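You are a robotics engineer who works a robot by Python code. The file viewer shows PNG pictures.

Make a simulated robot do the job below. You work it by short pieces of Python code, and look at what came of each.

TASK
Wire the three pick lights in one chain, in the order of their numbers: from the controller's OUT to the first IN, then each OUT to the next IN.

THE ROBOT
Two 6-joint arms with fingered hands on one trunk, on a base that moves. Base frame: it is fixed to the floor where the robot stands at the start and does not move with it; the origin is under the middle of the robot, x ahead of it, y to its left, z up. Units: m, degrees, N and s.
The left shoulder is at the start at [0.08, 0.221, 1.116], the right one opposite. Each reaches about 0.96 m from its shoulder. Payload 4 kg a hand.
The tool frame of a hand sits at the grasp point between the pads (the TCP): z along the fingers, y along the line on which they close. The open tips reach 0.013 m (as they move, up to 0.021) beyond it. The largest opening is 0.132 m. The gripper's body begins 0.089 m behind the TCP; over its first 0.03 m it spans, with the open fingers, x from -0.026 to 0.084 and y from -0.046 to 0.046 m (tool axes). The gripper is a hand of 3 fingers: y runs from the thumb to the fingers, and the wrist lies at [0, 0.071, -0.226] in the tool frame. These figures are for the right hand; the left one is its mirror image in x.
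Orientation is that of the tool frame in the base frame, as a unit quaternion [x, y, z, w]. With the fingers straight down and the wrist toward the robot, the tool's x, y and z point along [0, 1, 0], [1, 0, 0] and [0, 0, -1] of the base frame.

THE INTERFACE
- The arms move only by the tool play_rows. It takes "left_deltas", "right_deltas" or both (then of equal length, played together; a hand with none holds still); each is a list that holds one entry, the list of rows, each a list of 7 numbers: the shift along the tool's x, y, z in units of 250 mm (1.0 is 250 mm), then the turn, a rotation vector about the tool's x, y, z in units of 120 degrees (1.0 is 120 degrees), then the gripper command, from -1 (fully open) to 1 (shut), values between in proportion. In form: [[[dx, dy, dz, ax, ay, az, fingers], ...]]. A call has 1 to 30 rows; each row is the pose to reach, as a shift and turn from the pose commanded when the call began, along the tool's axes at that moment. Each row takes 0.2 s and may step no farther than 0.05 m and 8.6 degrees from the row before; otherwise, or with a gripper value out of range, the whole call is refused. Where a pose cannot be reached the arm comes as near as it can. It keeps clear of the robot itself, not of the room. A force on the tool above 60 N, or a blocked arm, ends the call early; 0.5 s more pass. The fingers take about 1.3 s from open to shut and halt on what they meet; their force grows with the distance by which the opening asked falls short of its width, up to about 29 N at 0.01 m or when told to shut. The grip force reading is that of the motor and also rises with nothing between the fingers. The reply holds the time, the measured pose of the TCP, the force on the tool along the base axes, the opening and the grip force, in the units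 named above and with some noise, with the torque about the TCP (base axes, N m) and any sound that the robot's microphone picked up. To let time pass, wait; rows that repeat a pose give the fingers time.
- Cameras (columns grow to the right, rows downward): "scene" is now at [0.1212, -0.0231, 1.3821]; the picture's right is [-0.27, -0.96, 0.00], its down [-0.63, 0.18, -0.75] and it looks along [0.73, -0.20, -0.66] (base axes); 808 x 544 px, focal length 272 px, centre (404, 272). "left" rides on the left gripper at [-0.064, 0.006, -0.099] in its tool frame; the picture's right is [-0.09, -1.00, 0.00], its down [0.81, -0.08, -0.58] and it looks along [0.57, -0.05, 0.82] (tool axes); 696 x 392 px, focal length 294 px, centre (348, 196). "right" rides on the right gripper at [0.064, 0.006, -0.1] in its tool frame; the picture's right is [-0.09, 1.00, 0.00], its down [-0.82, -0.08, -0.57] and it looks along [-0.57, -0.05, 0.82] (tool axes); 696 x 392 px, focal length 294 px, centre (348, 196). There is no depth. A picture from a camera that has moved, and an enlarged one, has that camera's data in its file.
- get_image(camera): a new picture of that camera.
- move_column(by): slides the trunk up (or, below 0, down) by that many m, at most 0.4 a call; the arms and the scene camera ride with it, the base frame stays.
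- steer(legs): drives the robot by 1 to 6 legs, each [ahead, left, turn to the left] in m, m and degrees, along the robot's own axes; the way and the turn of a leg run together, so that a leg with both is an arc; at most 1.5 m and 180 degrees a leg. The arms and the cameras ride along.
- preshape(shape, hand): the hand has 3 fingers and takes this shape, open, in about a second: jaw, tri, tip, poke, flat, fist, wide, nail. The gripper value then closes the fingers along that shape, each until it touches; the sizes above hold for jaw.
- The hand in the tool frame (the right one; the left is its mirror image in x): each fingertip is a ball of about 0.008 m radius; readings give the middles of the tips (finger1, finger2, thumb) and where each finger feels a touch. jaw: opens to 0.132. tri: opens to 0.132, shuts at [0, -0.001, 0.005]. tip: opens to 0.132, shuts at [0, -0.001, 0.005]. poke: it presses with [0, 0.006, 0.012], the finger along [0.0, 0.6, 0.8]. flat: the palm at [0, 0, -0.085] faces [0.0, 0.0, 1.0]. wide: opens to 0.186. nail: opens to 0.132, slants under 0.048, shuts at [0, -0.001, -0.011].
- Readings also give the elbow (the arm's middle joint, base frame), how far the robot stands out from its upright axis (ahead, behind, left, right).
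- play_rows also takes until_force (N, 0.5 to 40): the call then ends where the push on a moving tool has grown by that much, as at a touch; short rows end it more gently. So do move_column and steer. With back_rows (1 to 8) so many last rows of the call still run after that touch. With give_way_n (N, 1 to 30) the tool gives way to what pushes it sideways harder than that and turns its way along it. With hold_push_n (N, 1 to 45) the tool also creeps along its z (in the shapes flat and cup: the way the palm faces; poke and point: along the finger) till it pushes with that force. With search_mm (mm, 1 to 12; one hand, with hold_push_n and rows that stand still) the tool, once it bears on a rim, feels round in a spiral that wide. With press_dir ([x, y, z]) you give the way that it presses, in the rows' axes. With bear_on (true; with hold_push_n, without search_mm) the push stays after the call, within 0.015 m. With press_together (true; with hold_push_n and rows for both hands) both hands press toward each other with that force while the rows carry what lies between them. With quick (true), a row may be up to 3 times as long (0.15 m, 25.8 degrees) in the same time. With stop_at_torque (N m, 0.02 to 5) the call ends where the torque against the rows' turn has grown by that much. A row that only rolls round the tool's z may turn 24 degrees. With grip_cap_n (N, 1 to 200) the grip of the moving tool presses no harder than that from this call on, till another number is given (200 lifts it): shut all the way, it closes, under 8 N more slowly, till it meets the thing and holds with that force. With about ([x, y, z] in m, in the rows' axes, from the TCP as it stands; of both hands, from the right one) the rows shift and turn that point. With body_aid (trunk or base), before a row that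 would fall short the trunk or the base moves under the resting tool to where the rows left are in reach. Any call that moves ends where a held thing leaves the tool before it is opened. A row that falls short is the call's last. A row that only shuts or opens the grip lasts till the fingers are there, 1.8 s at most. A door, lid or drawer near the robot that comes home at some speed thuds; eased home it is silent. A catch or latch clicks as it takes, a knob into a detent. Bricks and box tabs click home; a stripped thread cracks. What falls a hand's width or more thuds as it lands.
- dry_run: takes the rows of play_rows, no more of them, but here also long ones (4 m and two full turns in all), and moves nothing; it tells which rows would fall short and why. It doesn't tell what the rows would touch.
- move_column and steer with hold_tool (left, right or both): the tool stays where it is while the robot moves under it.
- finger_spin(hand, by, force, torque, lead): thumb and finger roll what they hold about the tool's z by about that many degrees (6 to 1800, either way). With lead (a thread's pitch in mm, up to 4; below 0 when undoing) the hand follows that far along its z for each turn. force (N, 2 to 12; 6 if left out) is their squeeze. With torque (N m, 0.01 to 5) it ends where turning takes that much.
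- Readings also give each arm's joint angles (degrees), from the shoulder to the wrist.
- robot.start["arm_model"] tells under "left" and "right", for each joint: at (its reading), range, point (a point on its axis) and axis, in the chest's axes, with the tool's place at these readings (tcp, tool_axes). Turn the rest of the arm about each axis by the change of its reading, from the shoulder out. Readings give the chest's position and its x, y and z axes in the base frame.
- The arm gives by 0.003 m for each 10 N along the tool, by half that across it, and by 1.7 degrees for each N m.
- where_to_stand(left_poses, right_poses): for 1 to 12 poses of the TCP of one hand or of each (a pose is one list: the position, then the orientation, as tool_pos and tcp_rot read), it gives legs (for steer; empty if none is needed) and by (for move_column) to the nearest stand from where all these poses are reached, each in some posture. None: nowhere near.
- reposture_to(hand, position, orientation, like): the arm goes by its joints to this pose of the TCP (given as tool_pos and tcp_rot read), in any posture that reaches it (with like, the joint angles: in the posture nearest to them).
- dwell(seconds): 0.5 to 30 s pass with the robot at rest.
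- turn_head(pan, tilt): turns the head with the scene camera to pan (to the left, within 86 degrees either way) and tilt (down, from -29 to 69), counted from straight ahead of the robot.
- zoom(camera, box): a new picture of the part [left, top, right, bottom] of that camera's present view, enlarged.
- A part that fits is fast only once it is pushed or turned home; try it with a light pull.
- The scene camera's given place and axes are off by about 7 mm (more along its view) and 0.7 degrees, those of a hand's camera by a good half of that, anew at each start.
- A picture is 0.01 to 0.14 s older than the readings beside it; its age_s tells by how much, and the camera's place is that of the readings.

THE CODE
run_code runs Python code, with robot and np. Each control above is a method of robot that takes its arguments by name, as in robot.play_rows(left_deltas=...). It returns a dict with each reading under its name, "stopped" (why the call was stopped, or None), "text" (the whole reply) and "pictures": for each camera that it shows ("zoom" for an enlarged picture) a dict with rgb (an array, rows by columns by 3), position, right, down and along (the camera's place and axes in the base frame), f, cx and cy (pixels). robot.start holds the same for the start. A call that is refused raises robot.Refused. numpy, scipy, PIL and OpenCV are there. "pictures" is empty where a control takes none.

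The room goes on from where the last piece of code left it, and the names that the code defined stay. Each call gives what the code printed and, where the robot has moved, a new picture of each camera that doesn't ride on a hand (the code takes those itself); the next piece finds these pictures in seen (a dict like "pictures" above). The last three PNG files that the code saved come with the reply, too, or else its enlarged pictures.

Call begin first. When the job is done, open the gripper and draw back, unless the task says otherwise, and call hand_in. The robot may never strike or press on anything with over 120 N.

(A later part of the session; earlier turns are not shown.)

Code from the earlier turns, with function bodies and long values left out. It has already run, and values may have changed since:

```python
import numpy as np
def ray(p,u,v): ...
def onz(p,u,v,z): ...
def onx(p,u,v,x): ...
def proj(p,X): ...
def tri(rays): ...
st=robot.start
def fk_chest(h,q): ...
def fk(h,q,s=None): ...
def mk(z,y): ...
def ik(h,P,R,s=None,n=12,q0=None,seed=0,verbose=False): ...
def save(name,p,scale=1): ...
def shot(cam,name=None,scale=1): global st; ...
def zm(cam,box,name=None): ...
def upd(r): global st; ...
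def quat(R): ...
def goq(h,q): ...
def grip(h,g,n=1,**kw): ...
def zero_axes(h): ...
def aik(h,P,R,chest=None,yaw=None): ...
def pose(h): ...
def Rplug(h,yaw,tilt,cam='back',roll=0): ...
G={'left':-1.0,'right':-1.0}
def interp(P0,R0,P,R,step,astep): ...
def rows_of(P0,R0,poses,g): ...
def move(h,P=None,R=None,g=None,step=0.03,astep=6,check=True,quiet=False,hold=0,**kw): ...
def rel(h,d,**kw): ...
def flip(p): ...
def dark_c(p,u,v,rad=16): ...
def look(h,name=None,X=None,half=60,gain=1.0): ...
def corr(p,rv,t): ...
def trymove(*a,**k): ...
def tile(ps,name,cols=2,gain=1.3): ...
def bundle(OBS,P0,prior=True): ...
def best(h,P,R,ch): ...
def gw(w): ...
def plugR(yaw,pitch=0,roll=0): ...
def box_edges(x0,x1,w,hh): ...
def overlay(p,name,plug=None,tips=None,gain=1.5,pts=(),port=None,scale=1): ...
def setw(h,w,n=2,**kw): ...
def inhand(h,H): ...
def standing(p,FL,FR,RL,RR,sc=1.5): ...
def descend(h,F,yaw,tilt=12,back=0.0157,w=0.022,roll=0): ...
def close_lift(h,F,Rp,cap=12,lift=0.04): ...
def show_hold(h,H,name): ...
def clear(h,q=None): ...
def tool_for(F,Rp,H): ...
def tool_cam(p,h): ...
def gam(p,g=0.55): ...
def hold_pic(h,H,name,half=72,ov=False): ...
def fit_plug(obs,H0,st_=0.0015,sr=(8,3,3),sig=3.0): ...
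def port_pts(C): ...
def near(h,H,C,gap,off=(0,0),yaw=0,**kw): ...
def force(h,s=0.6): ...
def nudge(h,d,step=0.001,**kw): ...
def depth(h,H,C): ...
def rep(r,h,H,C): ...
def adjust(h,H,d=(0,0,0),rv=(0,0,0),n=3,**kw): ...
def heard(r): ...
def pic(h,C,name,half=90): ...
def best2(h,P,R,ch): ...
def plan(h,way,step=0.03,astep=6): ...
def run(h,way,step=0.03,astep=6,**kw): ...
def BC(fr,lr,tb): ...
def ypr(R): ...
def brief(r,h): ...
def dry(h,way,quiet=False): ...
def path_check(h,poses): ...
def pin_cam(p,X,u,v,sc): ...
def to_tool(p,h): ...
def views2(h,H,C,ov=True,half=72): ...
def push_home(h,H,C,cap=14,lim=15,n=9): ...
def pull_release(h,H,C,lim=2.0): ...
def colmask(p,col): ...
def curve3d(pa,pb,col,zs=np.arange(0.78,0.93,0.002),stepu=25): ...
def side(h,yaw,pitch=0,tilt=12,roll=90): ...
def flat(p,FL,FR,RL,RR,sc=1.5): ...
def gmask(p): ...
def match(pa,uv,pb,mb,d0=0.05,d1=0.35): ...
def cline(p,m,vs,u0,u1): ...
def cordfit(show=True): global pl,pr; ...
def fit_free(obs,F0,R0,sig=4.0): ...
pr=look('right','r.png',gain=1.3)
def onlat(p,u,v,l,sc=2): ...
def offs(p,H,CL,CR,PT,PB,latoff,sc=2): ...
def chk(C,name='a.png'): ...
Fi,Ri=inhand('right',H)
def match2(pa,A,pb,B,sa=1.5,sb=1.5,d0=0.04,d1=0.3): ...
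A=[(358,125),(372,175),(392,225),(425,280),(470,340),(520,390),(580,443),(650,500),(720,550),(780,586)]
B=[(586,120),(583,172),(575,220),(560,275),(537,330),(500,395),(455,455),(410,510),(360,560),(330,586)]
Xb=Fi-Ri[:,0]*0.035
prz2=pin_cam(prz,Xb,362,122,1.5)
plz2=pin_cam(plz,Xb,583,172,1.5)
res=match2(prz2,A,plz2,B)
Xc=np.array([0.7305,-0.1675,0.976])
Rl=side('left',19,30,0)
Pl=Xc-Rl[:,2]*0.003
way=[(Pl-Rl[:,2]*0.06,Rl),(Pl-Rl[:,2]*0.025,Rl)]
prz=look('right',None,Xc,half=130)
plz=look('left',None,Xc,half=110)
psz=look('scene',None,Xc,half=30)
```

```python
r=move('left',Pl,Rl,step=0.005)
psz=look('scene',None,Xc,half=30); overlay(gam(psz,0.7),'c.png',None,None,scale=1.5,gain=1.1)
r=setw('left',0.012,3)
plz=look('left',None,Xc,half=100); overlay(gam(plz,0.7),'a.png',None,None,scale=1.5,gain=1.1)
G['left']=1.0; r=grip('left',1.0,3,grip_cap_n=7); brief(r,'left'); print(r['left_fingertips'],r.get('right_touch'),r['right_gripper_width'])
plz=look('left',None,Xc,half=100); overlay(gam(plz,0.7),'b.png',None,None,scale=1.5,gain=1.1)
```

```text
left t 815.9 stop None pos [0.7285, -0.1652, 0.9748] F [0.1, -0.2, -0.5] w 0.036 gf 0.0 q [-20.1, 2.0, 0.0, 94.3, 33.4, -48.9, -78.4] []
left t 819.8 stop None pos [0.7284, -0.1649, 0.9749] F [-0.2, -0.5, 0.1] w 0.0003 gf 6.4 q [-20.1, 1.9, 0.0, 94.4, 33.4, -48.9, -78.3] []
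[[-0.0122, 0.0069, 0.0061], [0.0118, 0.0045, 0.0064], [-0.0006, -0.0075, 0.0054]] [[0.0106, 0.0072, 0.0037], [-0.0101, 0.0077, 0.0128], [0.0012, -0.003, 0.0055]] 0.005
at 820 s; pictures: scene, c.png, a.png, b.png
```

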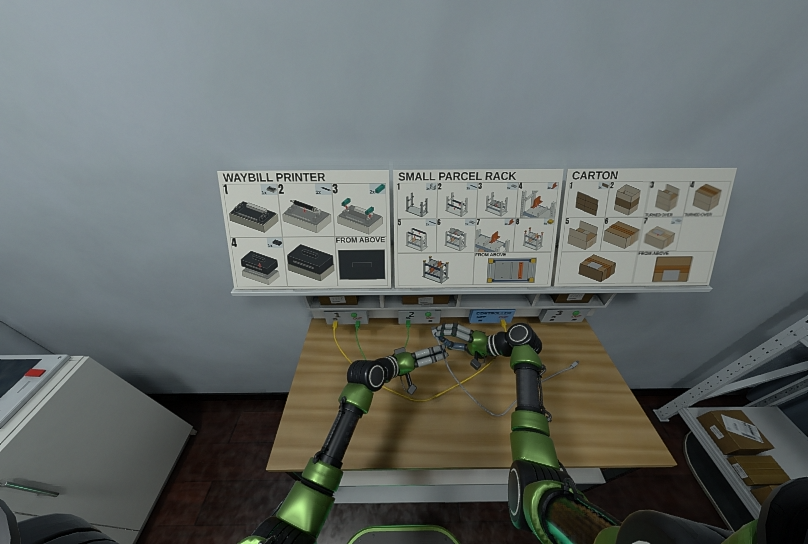

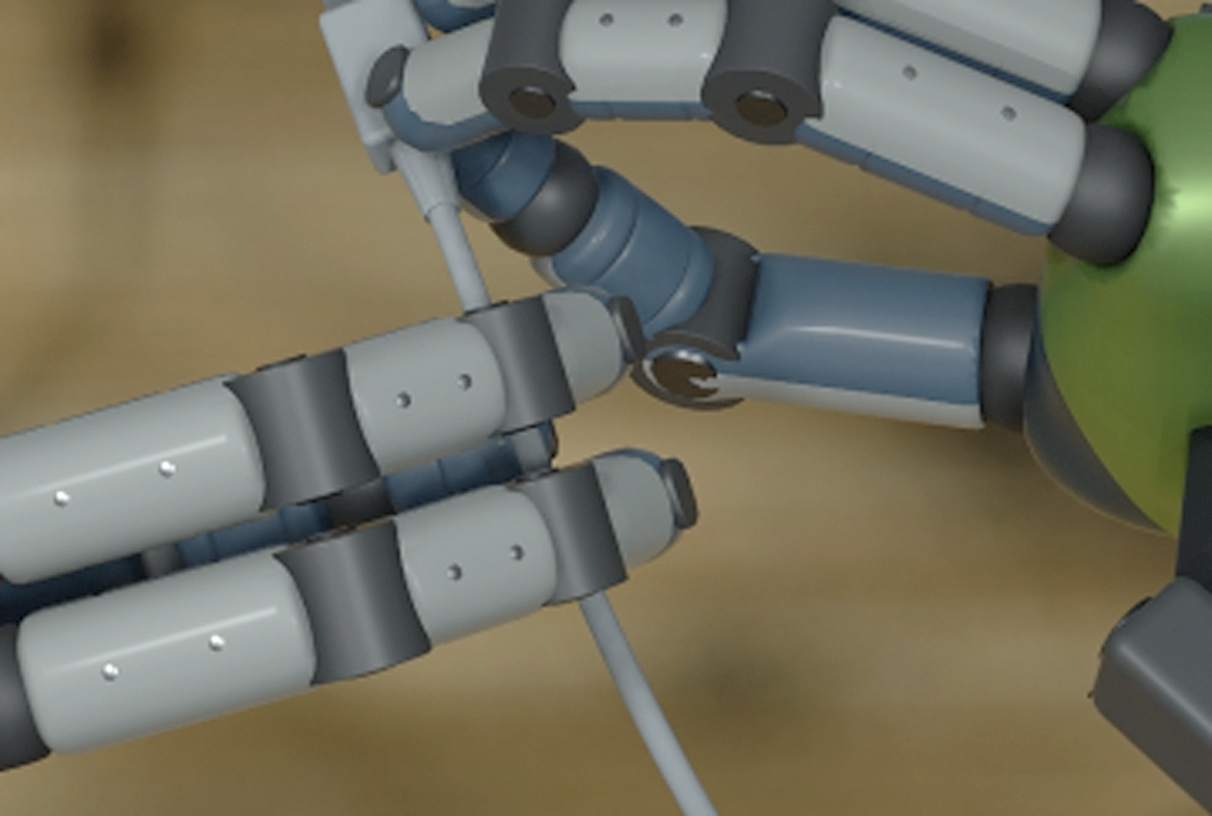

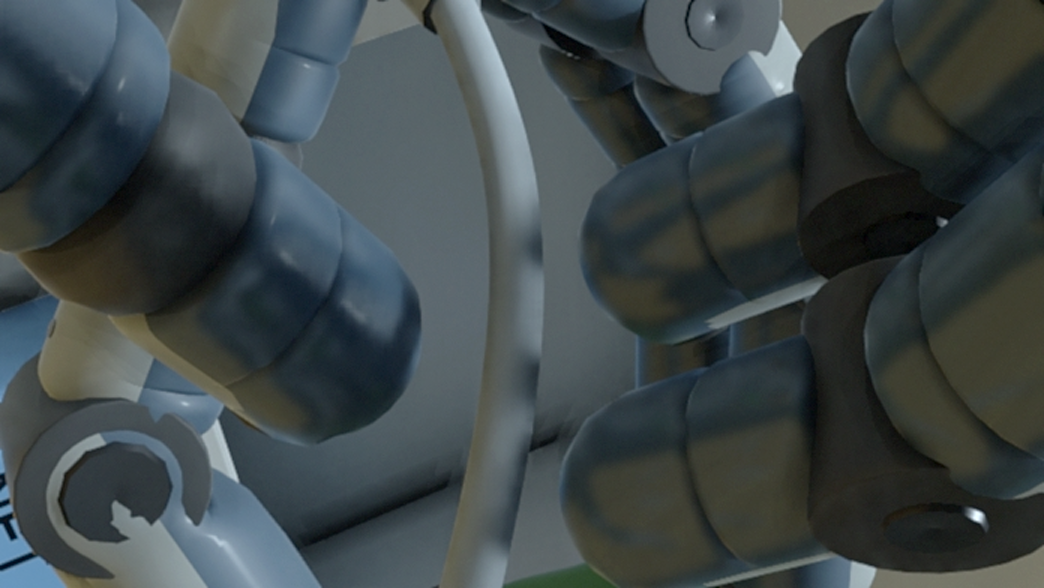

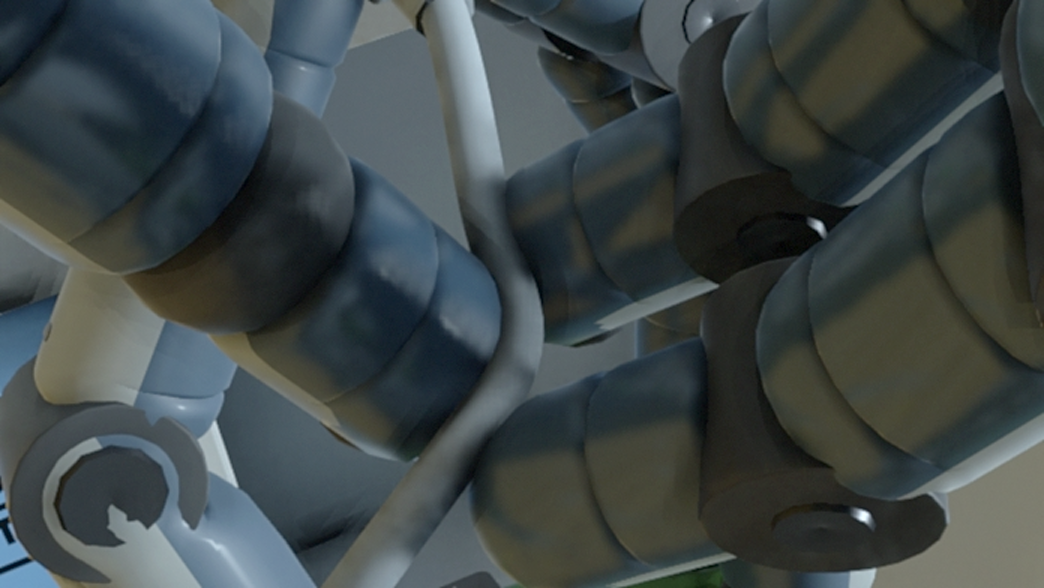

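```python
r=setw('right',0.02,3); print(r.get('right_touch'))
r=setw('right',0.04,3); print(r.get('right_touch'))
P,R=pose('right'); move('right',P-R[:,2]*0.03,R,step=0.01)
cordfit()
psz=look('scene',None,Fi-Ri[:,0]*0.02,half=30); overlay(gam(psz,0.7),'c.png',None,None,scale=1.5,gain=1.1)
```

```text
None
None
right t 824.6 stop None pos [0.7732, -0.1892, 0.9838] F [-0.1, -0.4, -0.5] w 0.0395 gf 0.1 q [17.6, 13.9, 0.0, 81.3, 52.1, -94.0, -85.6] []
at 825 s; pictures: scene, r.png, l.png, c.png
```

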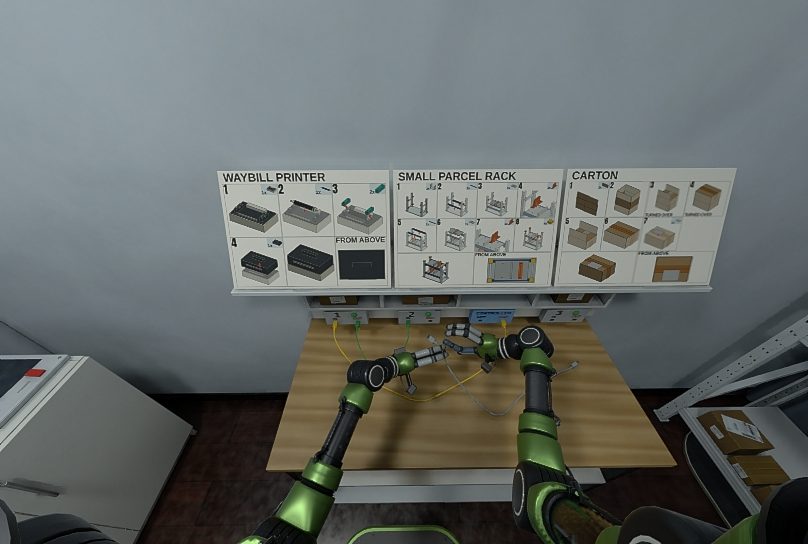

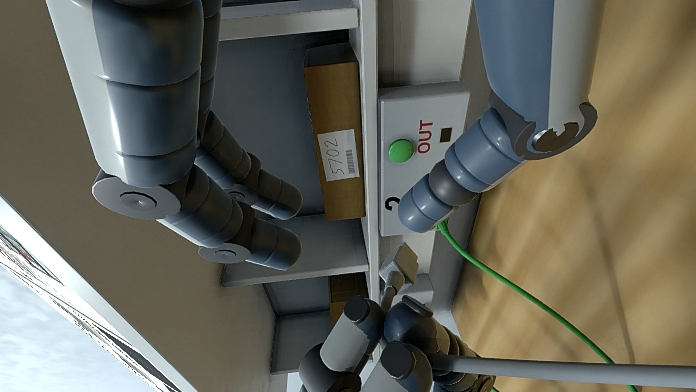

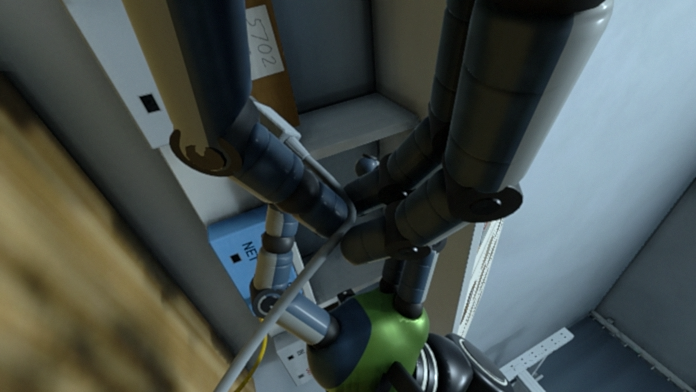

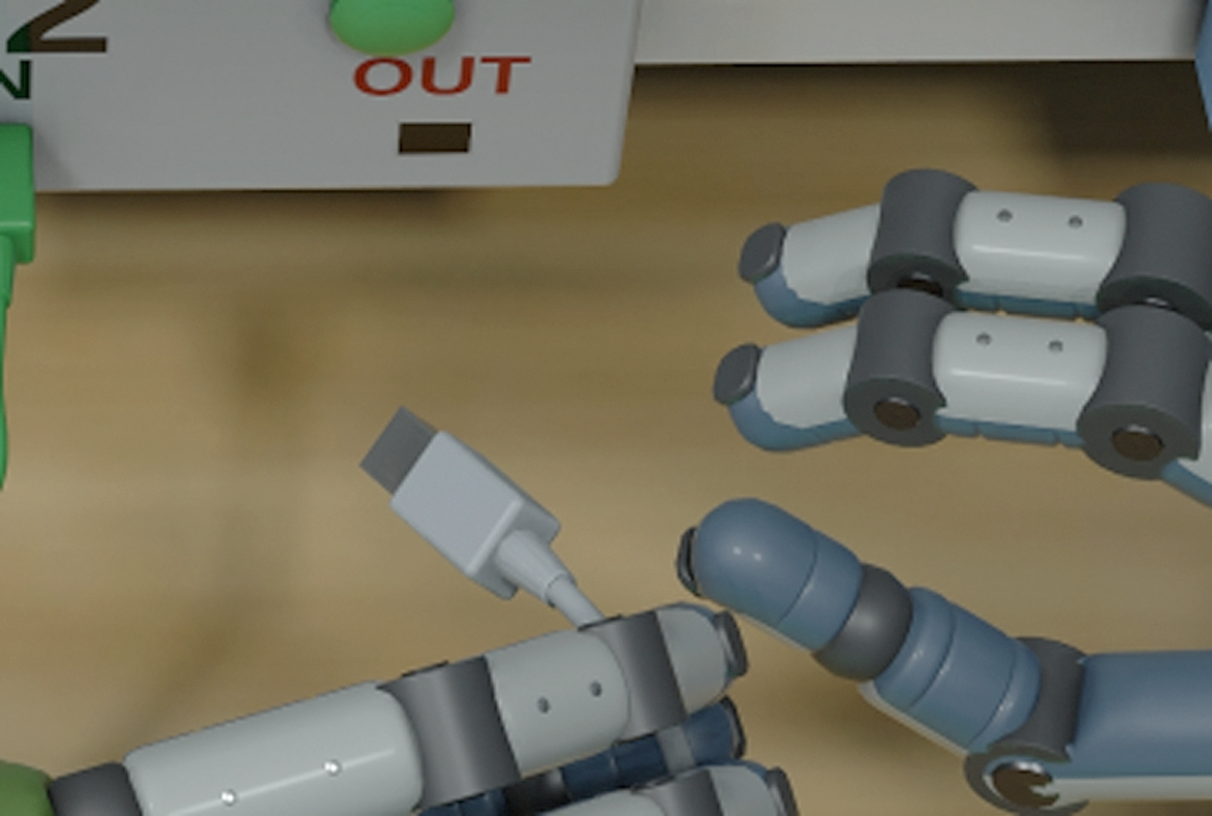

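```python
P,R=pose('right'); print([np.round(proj(psz,P+R@np.array(t))*1.5) for t in st['right_fingertips']])
PL,RL=pose('left')
obsS=(psz,1.5,60,[('bFLB',390,500),('bFLT',441,431),('bRLB',470,577),('bRLT',526,500),('bRRB',508,598),('bRRT',560,528),('CLB',360,463),('CL',402,405),('boot',561,590)])
obs=[(pr,1,1,[('boot',392,285),('CL',405,243)]),obsS]
F,Rp=fit_free(obs,PL+[0.05,0.04,-0.015],plugR(40,-15,70))
HL=(RL.T@(F-PL),RL.T@Rp); print(HL[0])
for yw,pt,rl in [(0,0,90),(10,0,90),(10,-5,80),(15,-10,75)]:
    Pn,Rn=tool_for(np.array([0.785,-0.155,0.975]),plugR(yw,pt,rl),HL); s=aik('left',Pn,Rn); print(yw,pt,rl,Pn.round(3),Rn[:,2].round(2),[t for t in s if t[1][5]<0][:1])
```

```text
[array([850., 390.]), array([874., 257.]), array([817., 551.])]
F [ 0.7901 -0.137   0.9546] ypr [ 31.  -20.7  54.5] offs [  0.  -0. -67.  26.] res [ 6. -1. -7.  2.  0.  2.  2.  0. -0. -4. -2.  0. -1.  1.  0. -2. -1.  2.
  2. -0.  1.  0.]
[ 0.048  -0.0513 -0.0068]
0 0 90 [ 0.715 -0.146  0.976] [-0.2  -0.75 -0.63] [(np.float64(31.2), array([ -20.5,   18.6,    0. ,   92.9,   15.2,  -83.8, -113.8]))]
10 0 90 [ 0.714 -0.158  0.976] [-0.07 -0.78 -0.63] [(np.float64(32.5), array([ -23.4,   15.8,    0. ,   97. ,    8.9,  -82.5, -101.8]))]
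10 -5 80 [ 0.715 -0.158  0.98 ] [-0.09 -0.88 -0.47] [(np.float64(36.8), array([ -19.5,   14.4,    0. ,   94.8,   20.7,  -78.2, -102.2]))]
15 -10 75 [ 0.716 -0.164  0.985] [-0.03 -0.93 -0.37] [(np.float64(39.1), array([-19. ,  12.7,   0. ,  95.1,  23.9, -75.9, -95.3]))]
at 825 s; pictures: none, as the robot has not moved
```

```python
Ft=np.array([0.775,-0.150,0.965]); Rt=plugR(5,-5,80)
Pn,Rn=tool_for(Ft,Rt,HL)
Rg=Rt@Rplug('right',0,12); Pg=Ft-Rt[:,0]*0.0203+Rt[:,2]*0.0055
move('right',Pg-Rg[:,2]*0.05+Rt[:,0]*0.012,Rg,step=0.015,astep=5)
if dry('left',[(Pn,Rn)]): r=run('left',[(Pn,Rn)],step=0.008,astep=3); print(clear('left'),r['left_fingertips'])
PL,RL=pose('left'); F,Rp=PL+RL@HL[0],RL@HL[1]
pA=look('right',None,F-Rp[:,0]*0.012,half=80); overlay(gam(pA,0.6),'a.png',(F,Rp),None,scale=2,gain=1.1)
psz=look('scene',None,F-Rp[:,0]*0.012,half=30); overlay(gam(psz,0.7),'b.png',None,None,scale=1.5,gain=1.1)
P,R=pose('right'); print([np.round(proj(psz,P+R@np.array(t))*1.5) for t in st['right_fingertips']])
```

```text
right t 825.8 stop None pos [0.7627, -0.2048, 0.9773] F [-0.8, -0.7, -0.5] w 0.0399 gf 0.0 q [17.0, 18.9, 0.0, 81.1, 39.9, -105.2, -88.7] []
dry: every row is in reach
left fingertips at the last pose, as now bent (base frame): [[0.69, -0.149, 0.966], [0.709, -0.158, 0.977], [0.708, -0.15, 0.963]]
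left t 829.1 stop None pos [0.7044, -0.1463, 0.9697] F [0.8, 0.1, 0.5] w 0.0003 gf 7.0 q [-17.9, 13.8, 0.0, 94.2, 24.1, -79.6, -108.2] []
{'wrist': [0.691, 0.031, 1.125], 'dx': np.float64(-0.208), 'gap': np.float64(0.152), 'ledge': np.float64(0.035), 'elbow': [0.368, 0.126, 1.056]} [[-0.0122, 0.0069, 0.0061], [0.0115, 0.0039, 0.0061], [0.0002, -0.0073, 0.0047]]
[array([927., 320.]), array([923., 184.]), array([963., 491.])]
at 829 s; pictures: scene, a.png, b.png
```

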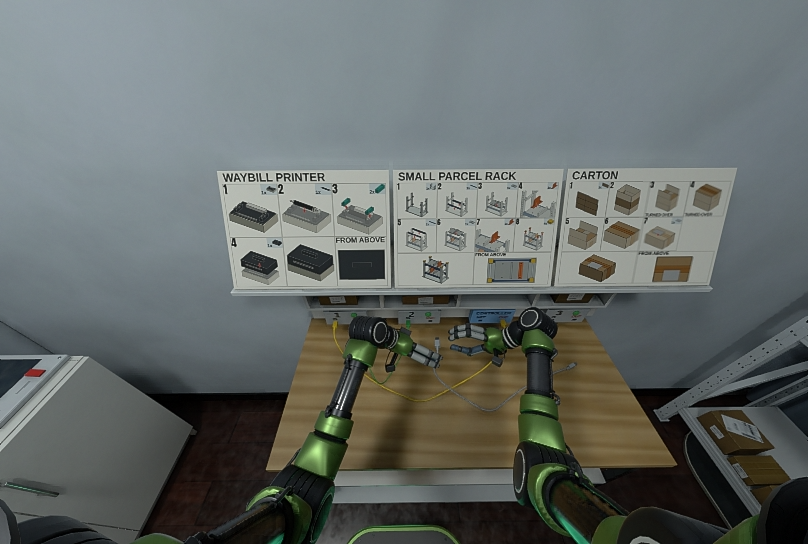

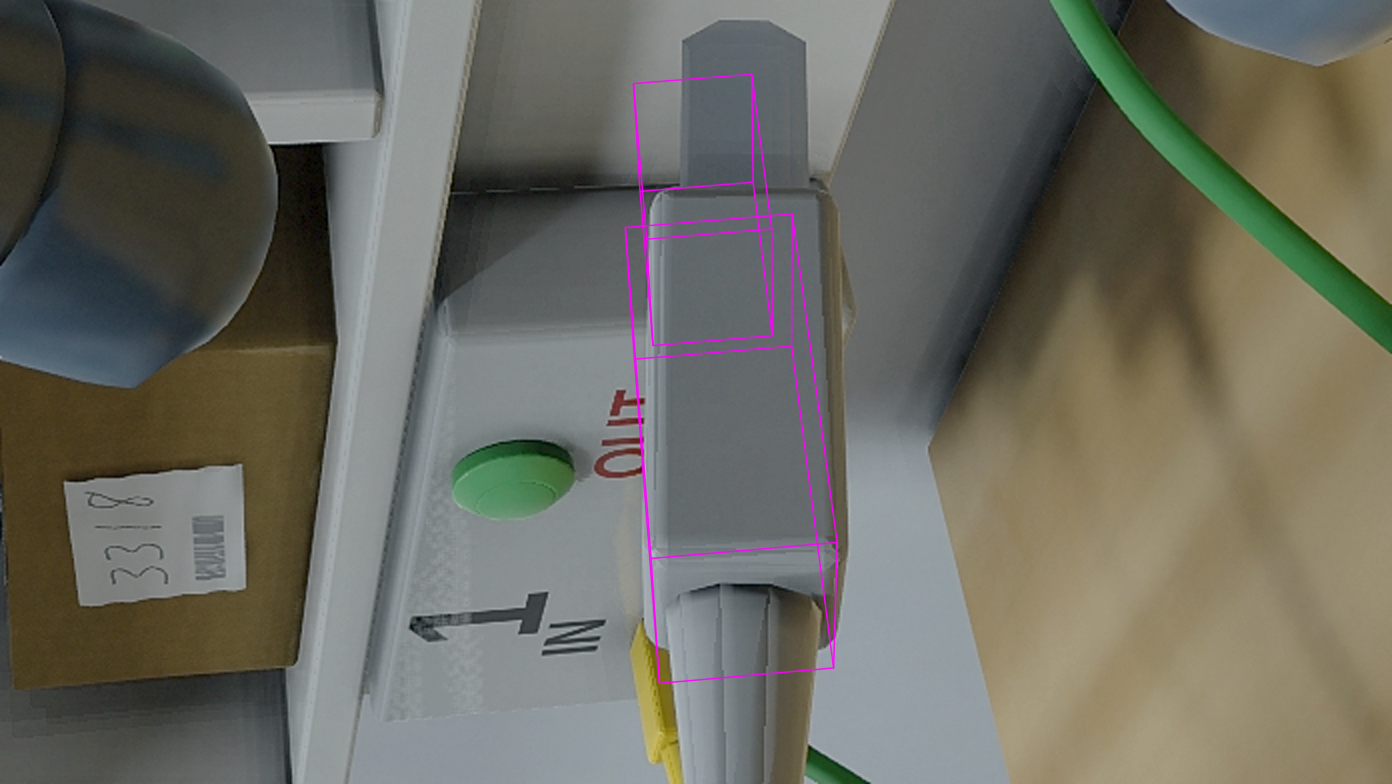

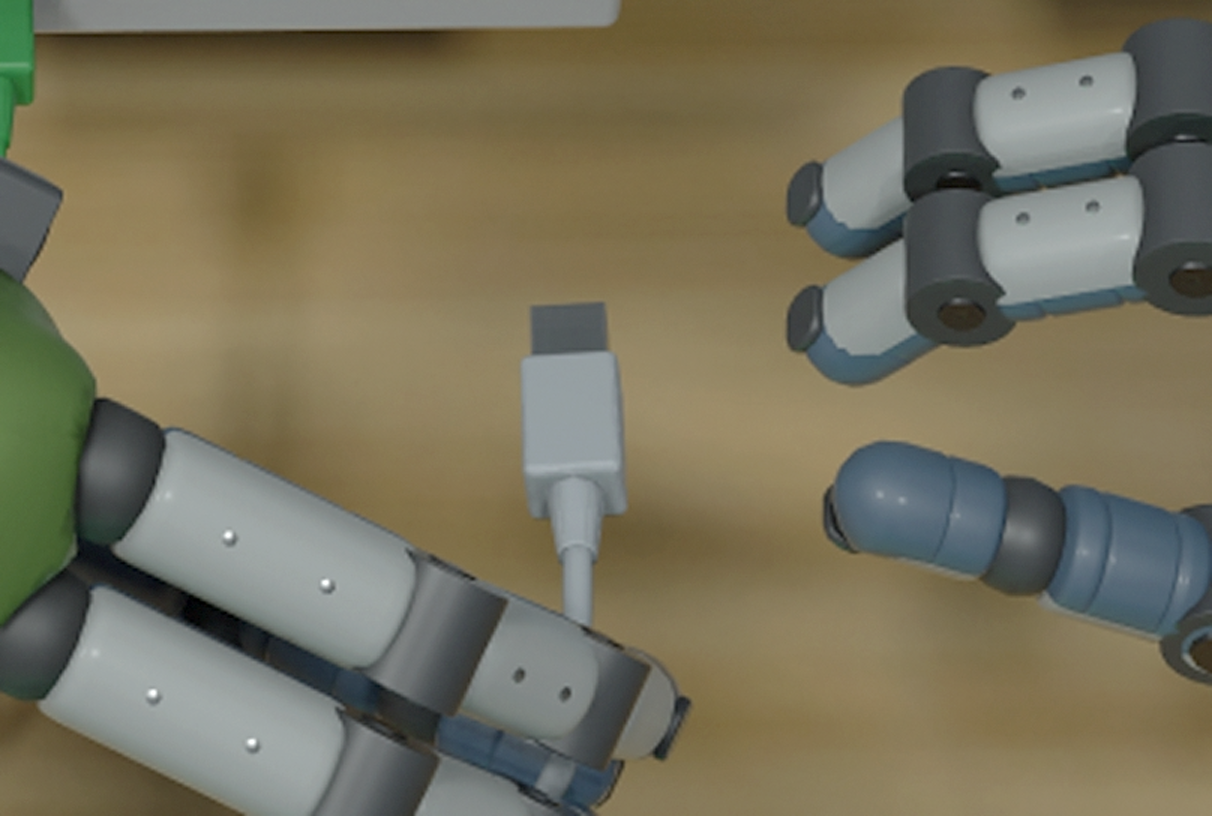

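```python
def shifted(p,du,dv,sc=1.5):
    q=dict(p); q['cx']=p['cx']+du/sc; q['cy']=p['cy']+dv/sc; return q
obs=[(pA,2,3,[('CL',683,42),('CR',806,42),('bFLT',655,195),('bFRT',828,192),('bRLT',652,558),('bRRT',838,550),('bRRB',832,646)]),
     (shifted(psz,-72,17),1.5,6,[('bFLB',524,358),('bFLT',616,353),('bRLB',527,472),('bRLT',621,467),('bRRB',533,514),('bRRT',625,510),('CLB',531,306),('CL',605,303),('boot',577,555)])]
F,Rp=fit_free(obs,F,Rp)
Rg=Rp@Rplug('right',0,13); Pg=F-Rp[:,0]*0.0200+Rp[:,2]*0.0050
setw('right',0.03)
way=[(Pg-Rg[:,2]*0.03,Rg),(Pg,Rg)]
print(aik('right',Pg,Rg)[:2])
if dry('right',way): r=run('right',way,step=0.008,astep=4); print(r.get('right_touch'))
pA=look('right',None,F-Rp[:,0]*0.01,half=80); overlay(gam(pA,0.6),'a.png',(F,Rp),None,scale=2,gain=1.1)
psz=look('scene',None,F-Rp[:,0]*0.012,half=30); overlay(gam(psz,0.7),'b.png',None,None,scale=1.5,gain=1.1)
```

```text
F [ 0.7726 -0.1582  0.9641] ypr [-4.  -9.  78.3] offs [ 0. -0. -4.  2.] res [-4.  1. -0.  0.  6. -2. -3.  0.  3. -3. -3.  5.  0. -1.  0.  1. -1. -0.
 -1. -2. -2. -2.  1.  1.  1. -0. -1.  2.  2.  0.  1. -0.]
[(np.float64(14.2), array([  11.5,   11.9,    0. ,   90.8,   37.6, -100.8,  -73.4])), (np.float64(14.2), array([  11.5,   11.9,    0. ,   90.8, -142.4,  100.8,  106.6]))]
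dry: every row is in reach
right fingertips at the last pose, as now bent (base frame): [[0.745, -0.149, 0.99], [0.768, -0.156, 0.987], [0.749, -0.163, 0.943]]
right t 831.7 stop None pos [0.7521, -0.1611, 0.9672] F [0.0, -0.8, 0.3] w 0.0308 gf 0.0 q [11.9, 11.5, 0.0, 91.4, 37.8, -101.5, -73.2] []
None
at 832 s; pictures: scene, a.png, b.png
```

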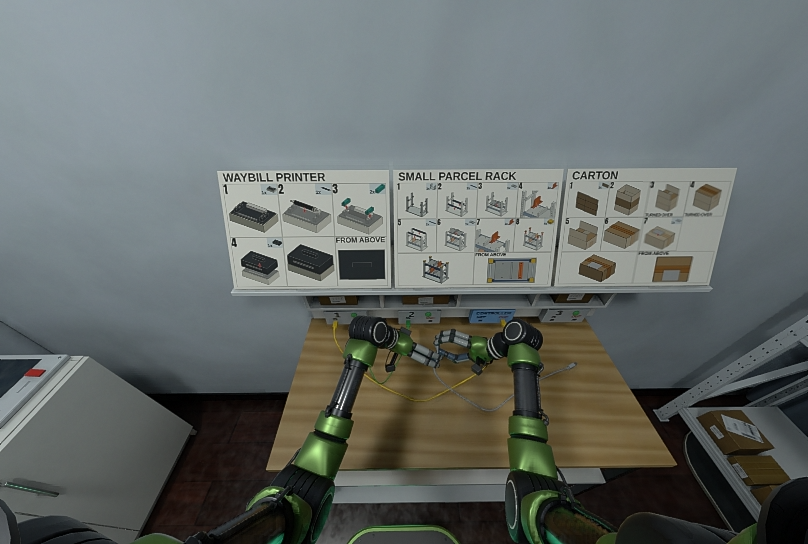

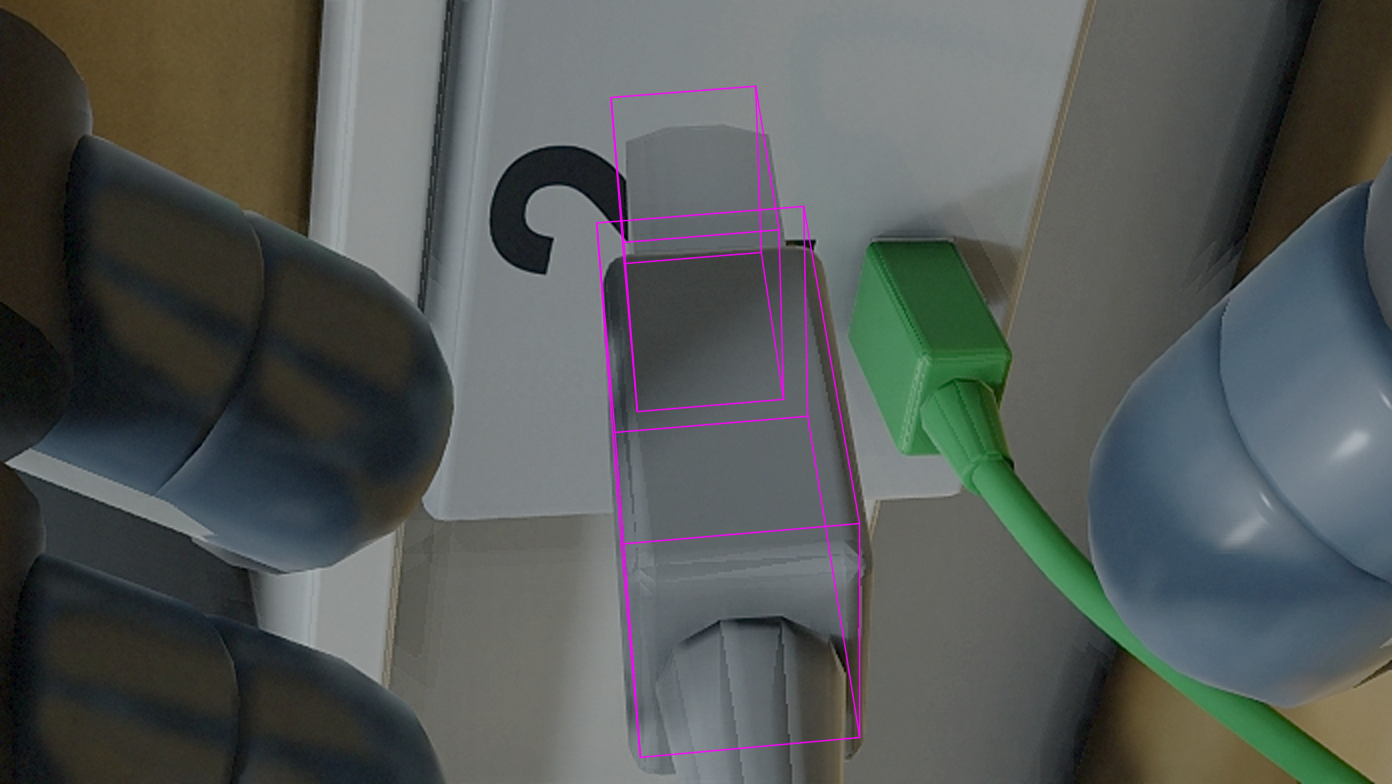

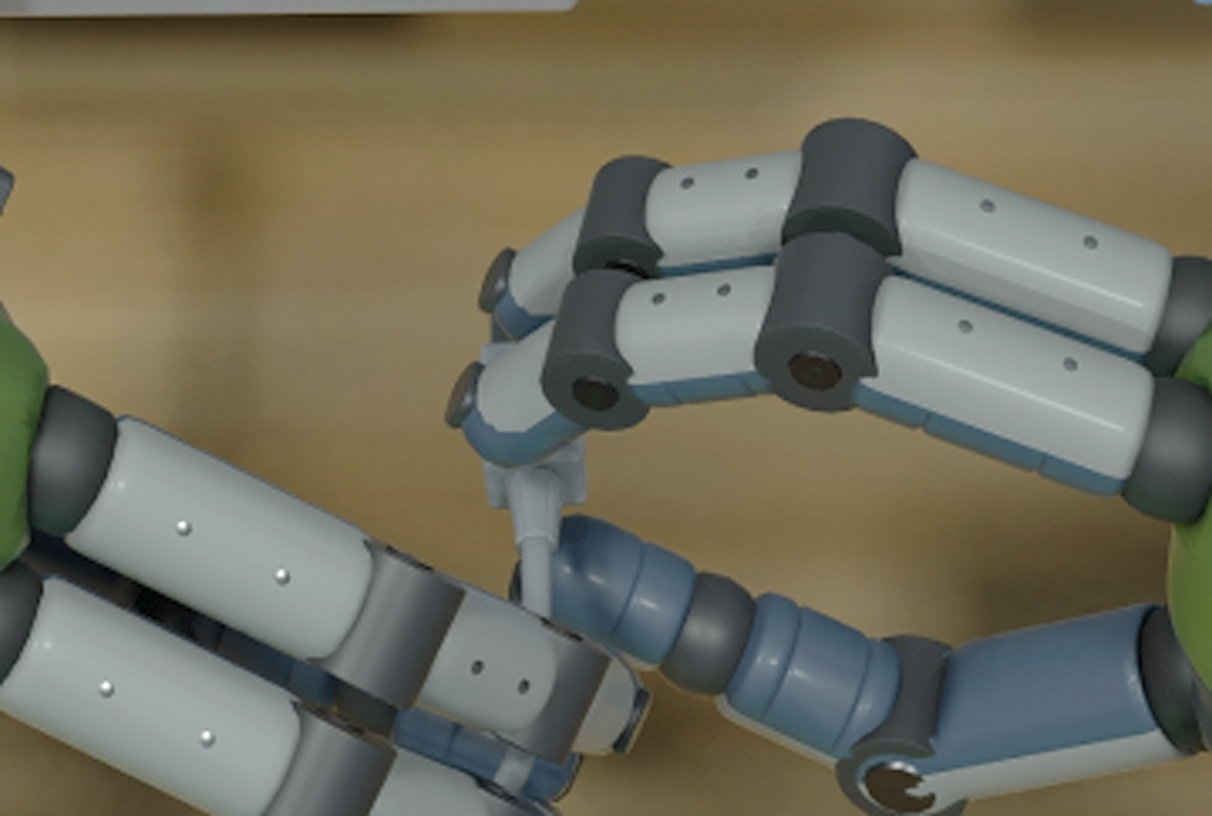

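```python
F=F-Rp[:,2]*0.002
r=nudge('right',-Rp[:,2]*0.0017)
r=setw('right',0.016,2)
G['right']=1.0; r=grip('right',1.0,3,grip_cap_n=12); brief(r,'right'); print(r['right_fingertips'],r.get('right_touch'))
P,R=pose('right'); H=(R.T@(F-P),R.T@Rp)
r=setw('left',0.03,3); print(r.get('right_touch'))
r=setw('left',0.06,3); print(r.get('right_touch'))
q=hold_pic('right',H,'a.png',ov=True,half=80)
pl=look('left','l.png',gain=1.4)
psz=look('scene',None,F-Rp[:,0]*0.04,half=45); overlay(gam(psz,0.7),'b.png',None,None,scale=1.5,gain=1.1)
```

```text
right t 835.3 stop None pos [0.7511, -0.1618, 0.966] F [0.8, 0.7, -0.1] w 0.0052 gf 12.0 q [11.7, 11.4, 0.0, 91.4, 37.8, -101.2, -73.1] []
[[0.0121, 0.0114, 0.0052], [-0.0116, 0.0125, 0.0063], [0.0004, -0.0116, 0.0034]] [[0.0112, 0.0059, 0.0045], [-0.0117, 0.0056, 0.006], [-0.0004, -0.0047, 0.004]]
[[0.0108, 0.0054, 0.0029], [-0.0109, 0.0061, 0.0052], [0.0004, -0.005, 0.0041]]
[[0.0117, 0.0045, 0.0035], [-0.0111, 0.0055, 0.0051], [0.0001, -0.0056, 0.0039]]
at 838 s; pictures: scene, a.png, l.png, b.png
```

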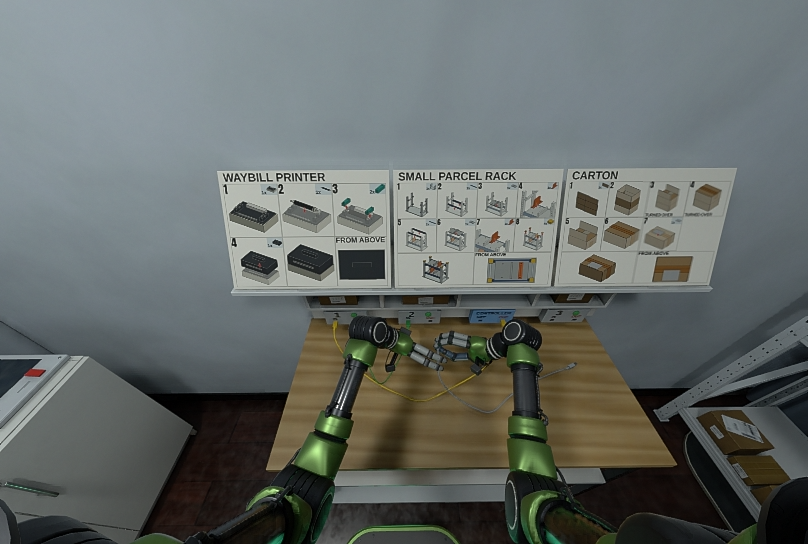

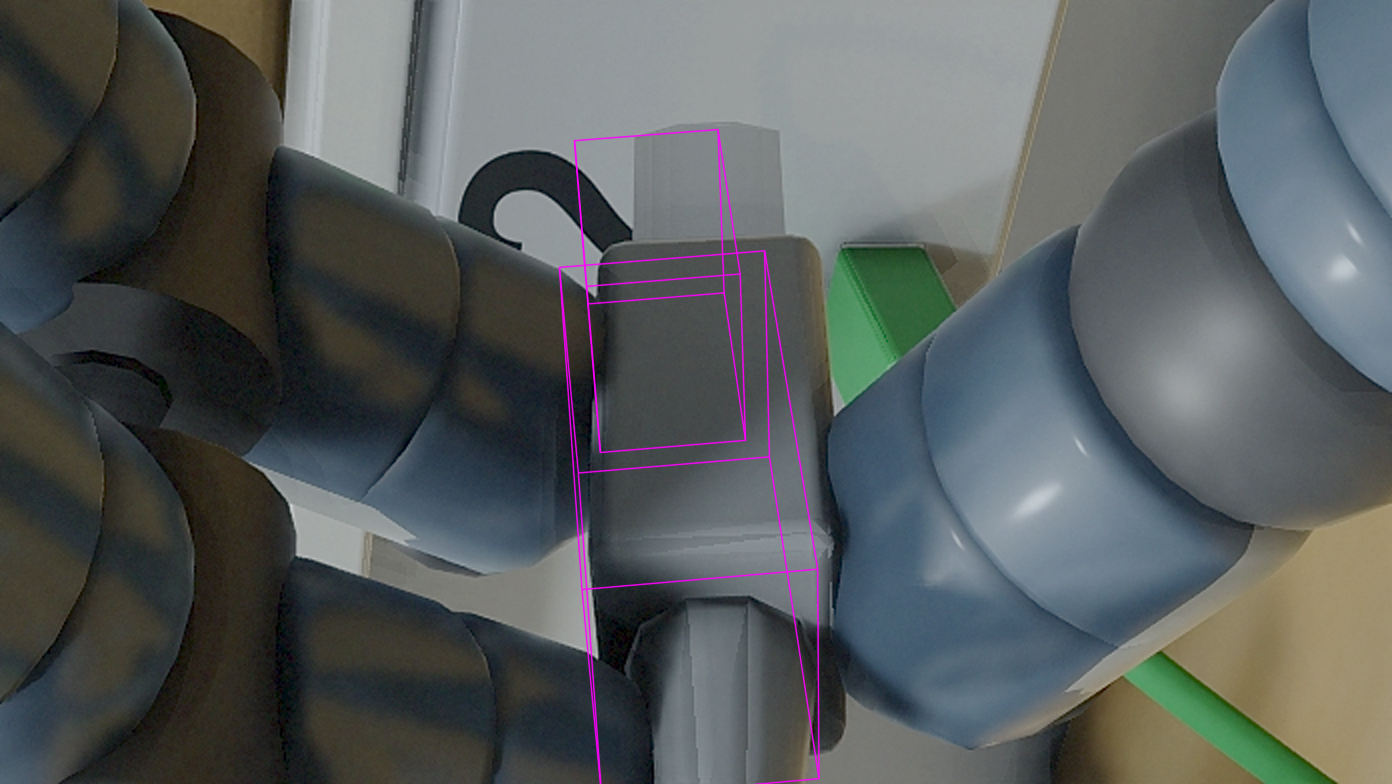

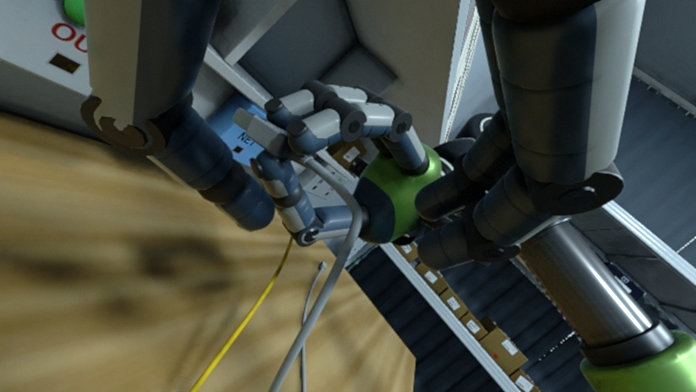

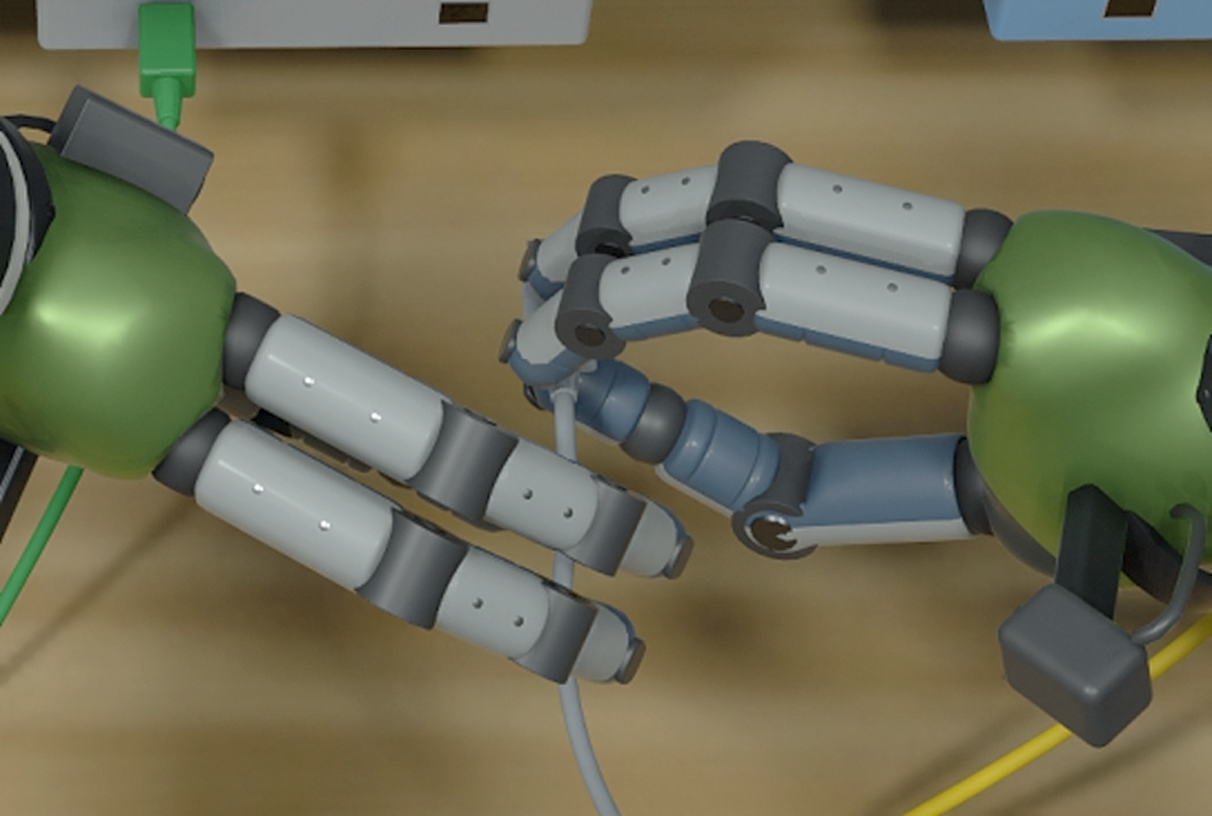

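```python
PL,RL=pose('left')
way=[(PL-RL[:,2]*0.05+[-0.005,0,0],RL),(np.array([0.69,-0.03,0.995]),side('left',-12,0,10,roll=85))]
if dry('left',way): r=run('left',way,step=0.012,astep=5)
Fi,Ri=inhand('right',H)
pL=look('left',None,Fi-Ri[:,0]*0.007,half=50); overlay(gam(pL,0.5),'b.png',None,None,scale=2,gain=1.1)
q=hold_pic('right',H,'a.png',ov=False,half=80); print(st.get('right_touch'))
```

```text
dry: every row is in reach
left fingertips at the last pose, as now bent (base frame): [[0.677, -0.039, 1.033], [0.701, -0.04, 1.033], [0.691, -0.031, 0.956]]
left t 841.4 stop None pos [0.691, -0.0312, 0.9967] F [0.4, 0.5, 0.2] w 0.0594 gf 0.1 q [1.5, 11.0, 0.0, 91.7, 46.1, -102.1, -85.2] []
[[0.011, 0.0044, 0.003], [-0.0115, 0.0058, 0.0042], [0.001, -0.005, 0.0038]]
at 841 s; pictures: scene, b.png, a.png
```

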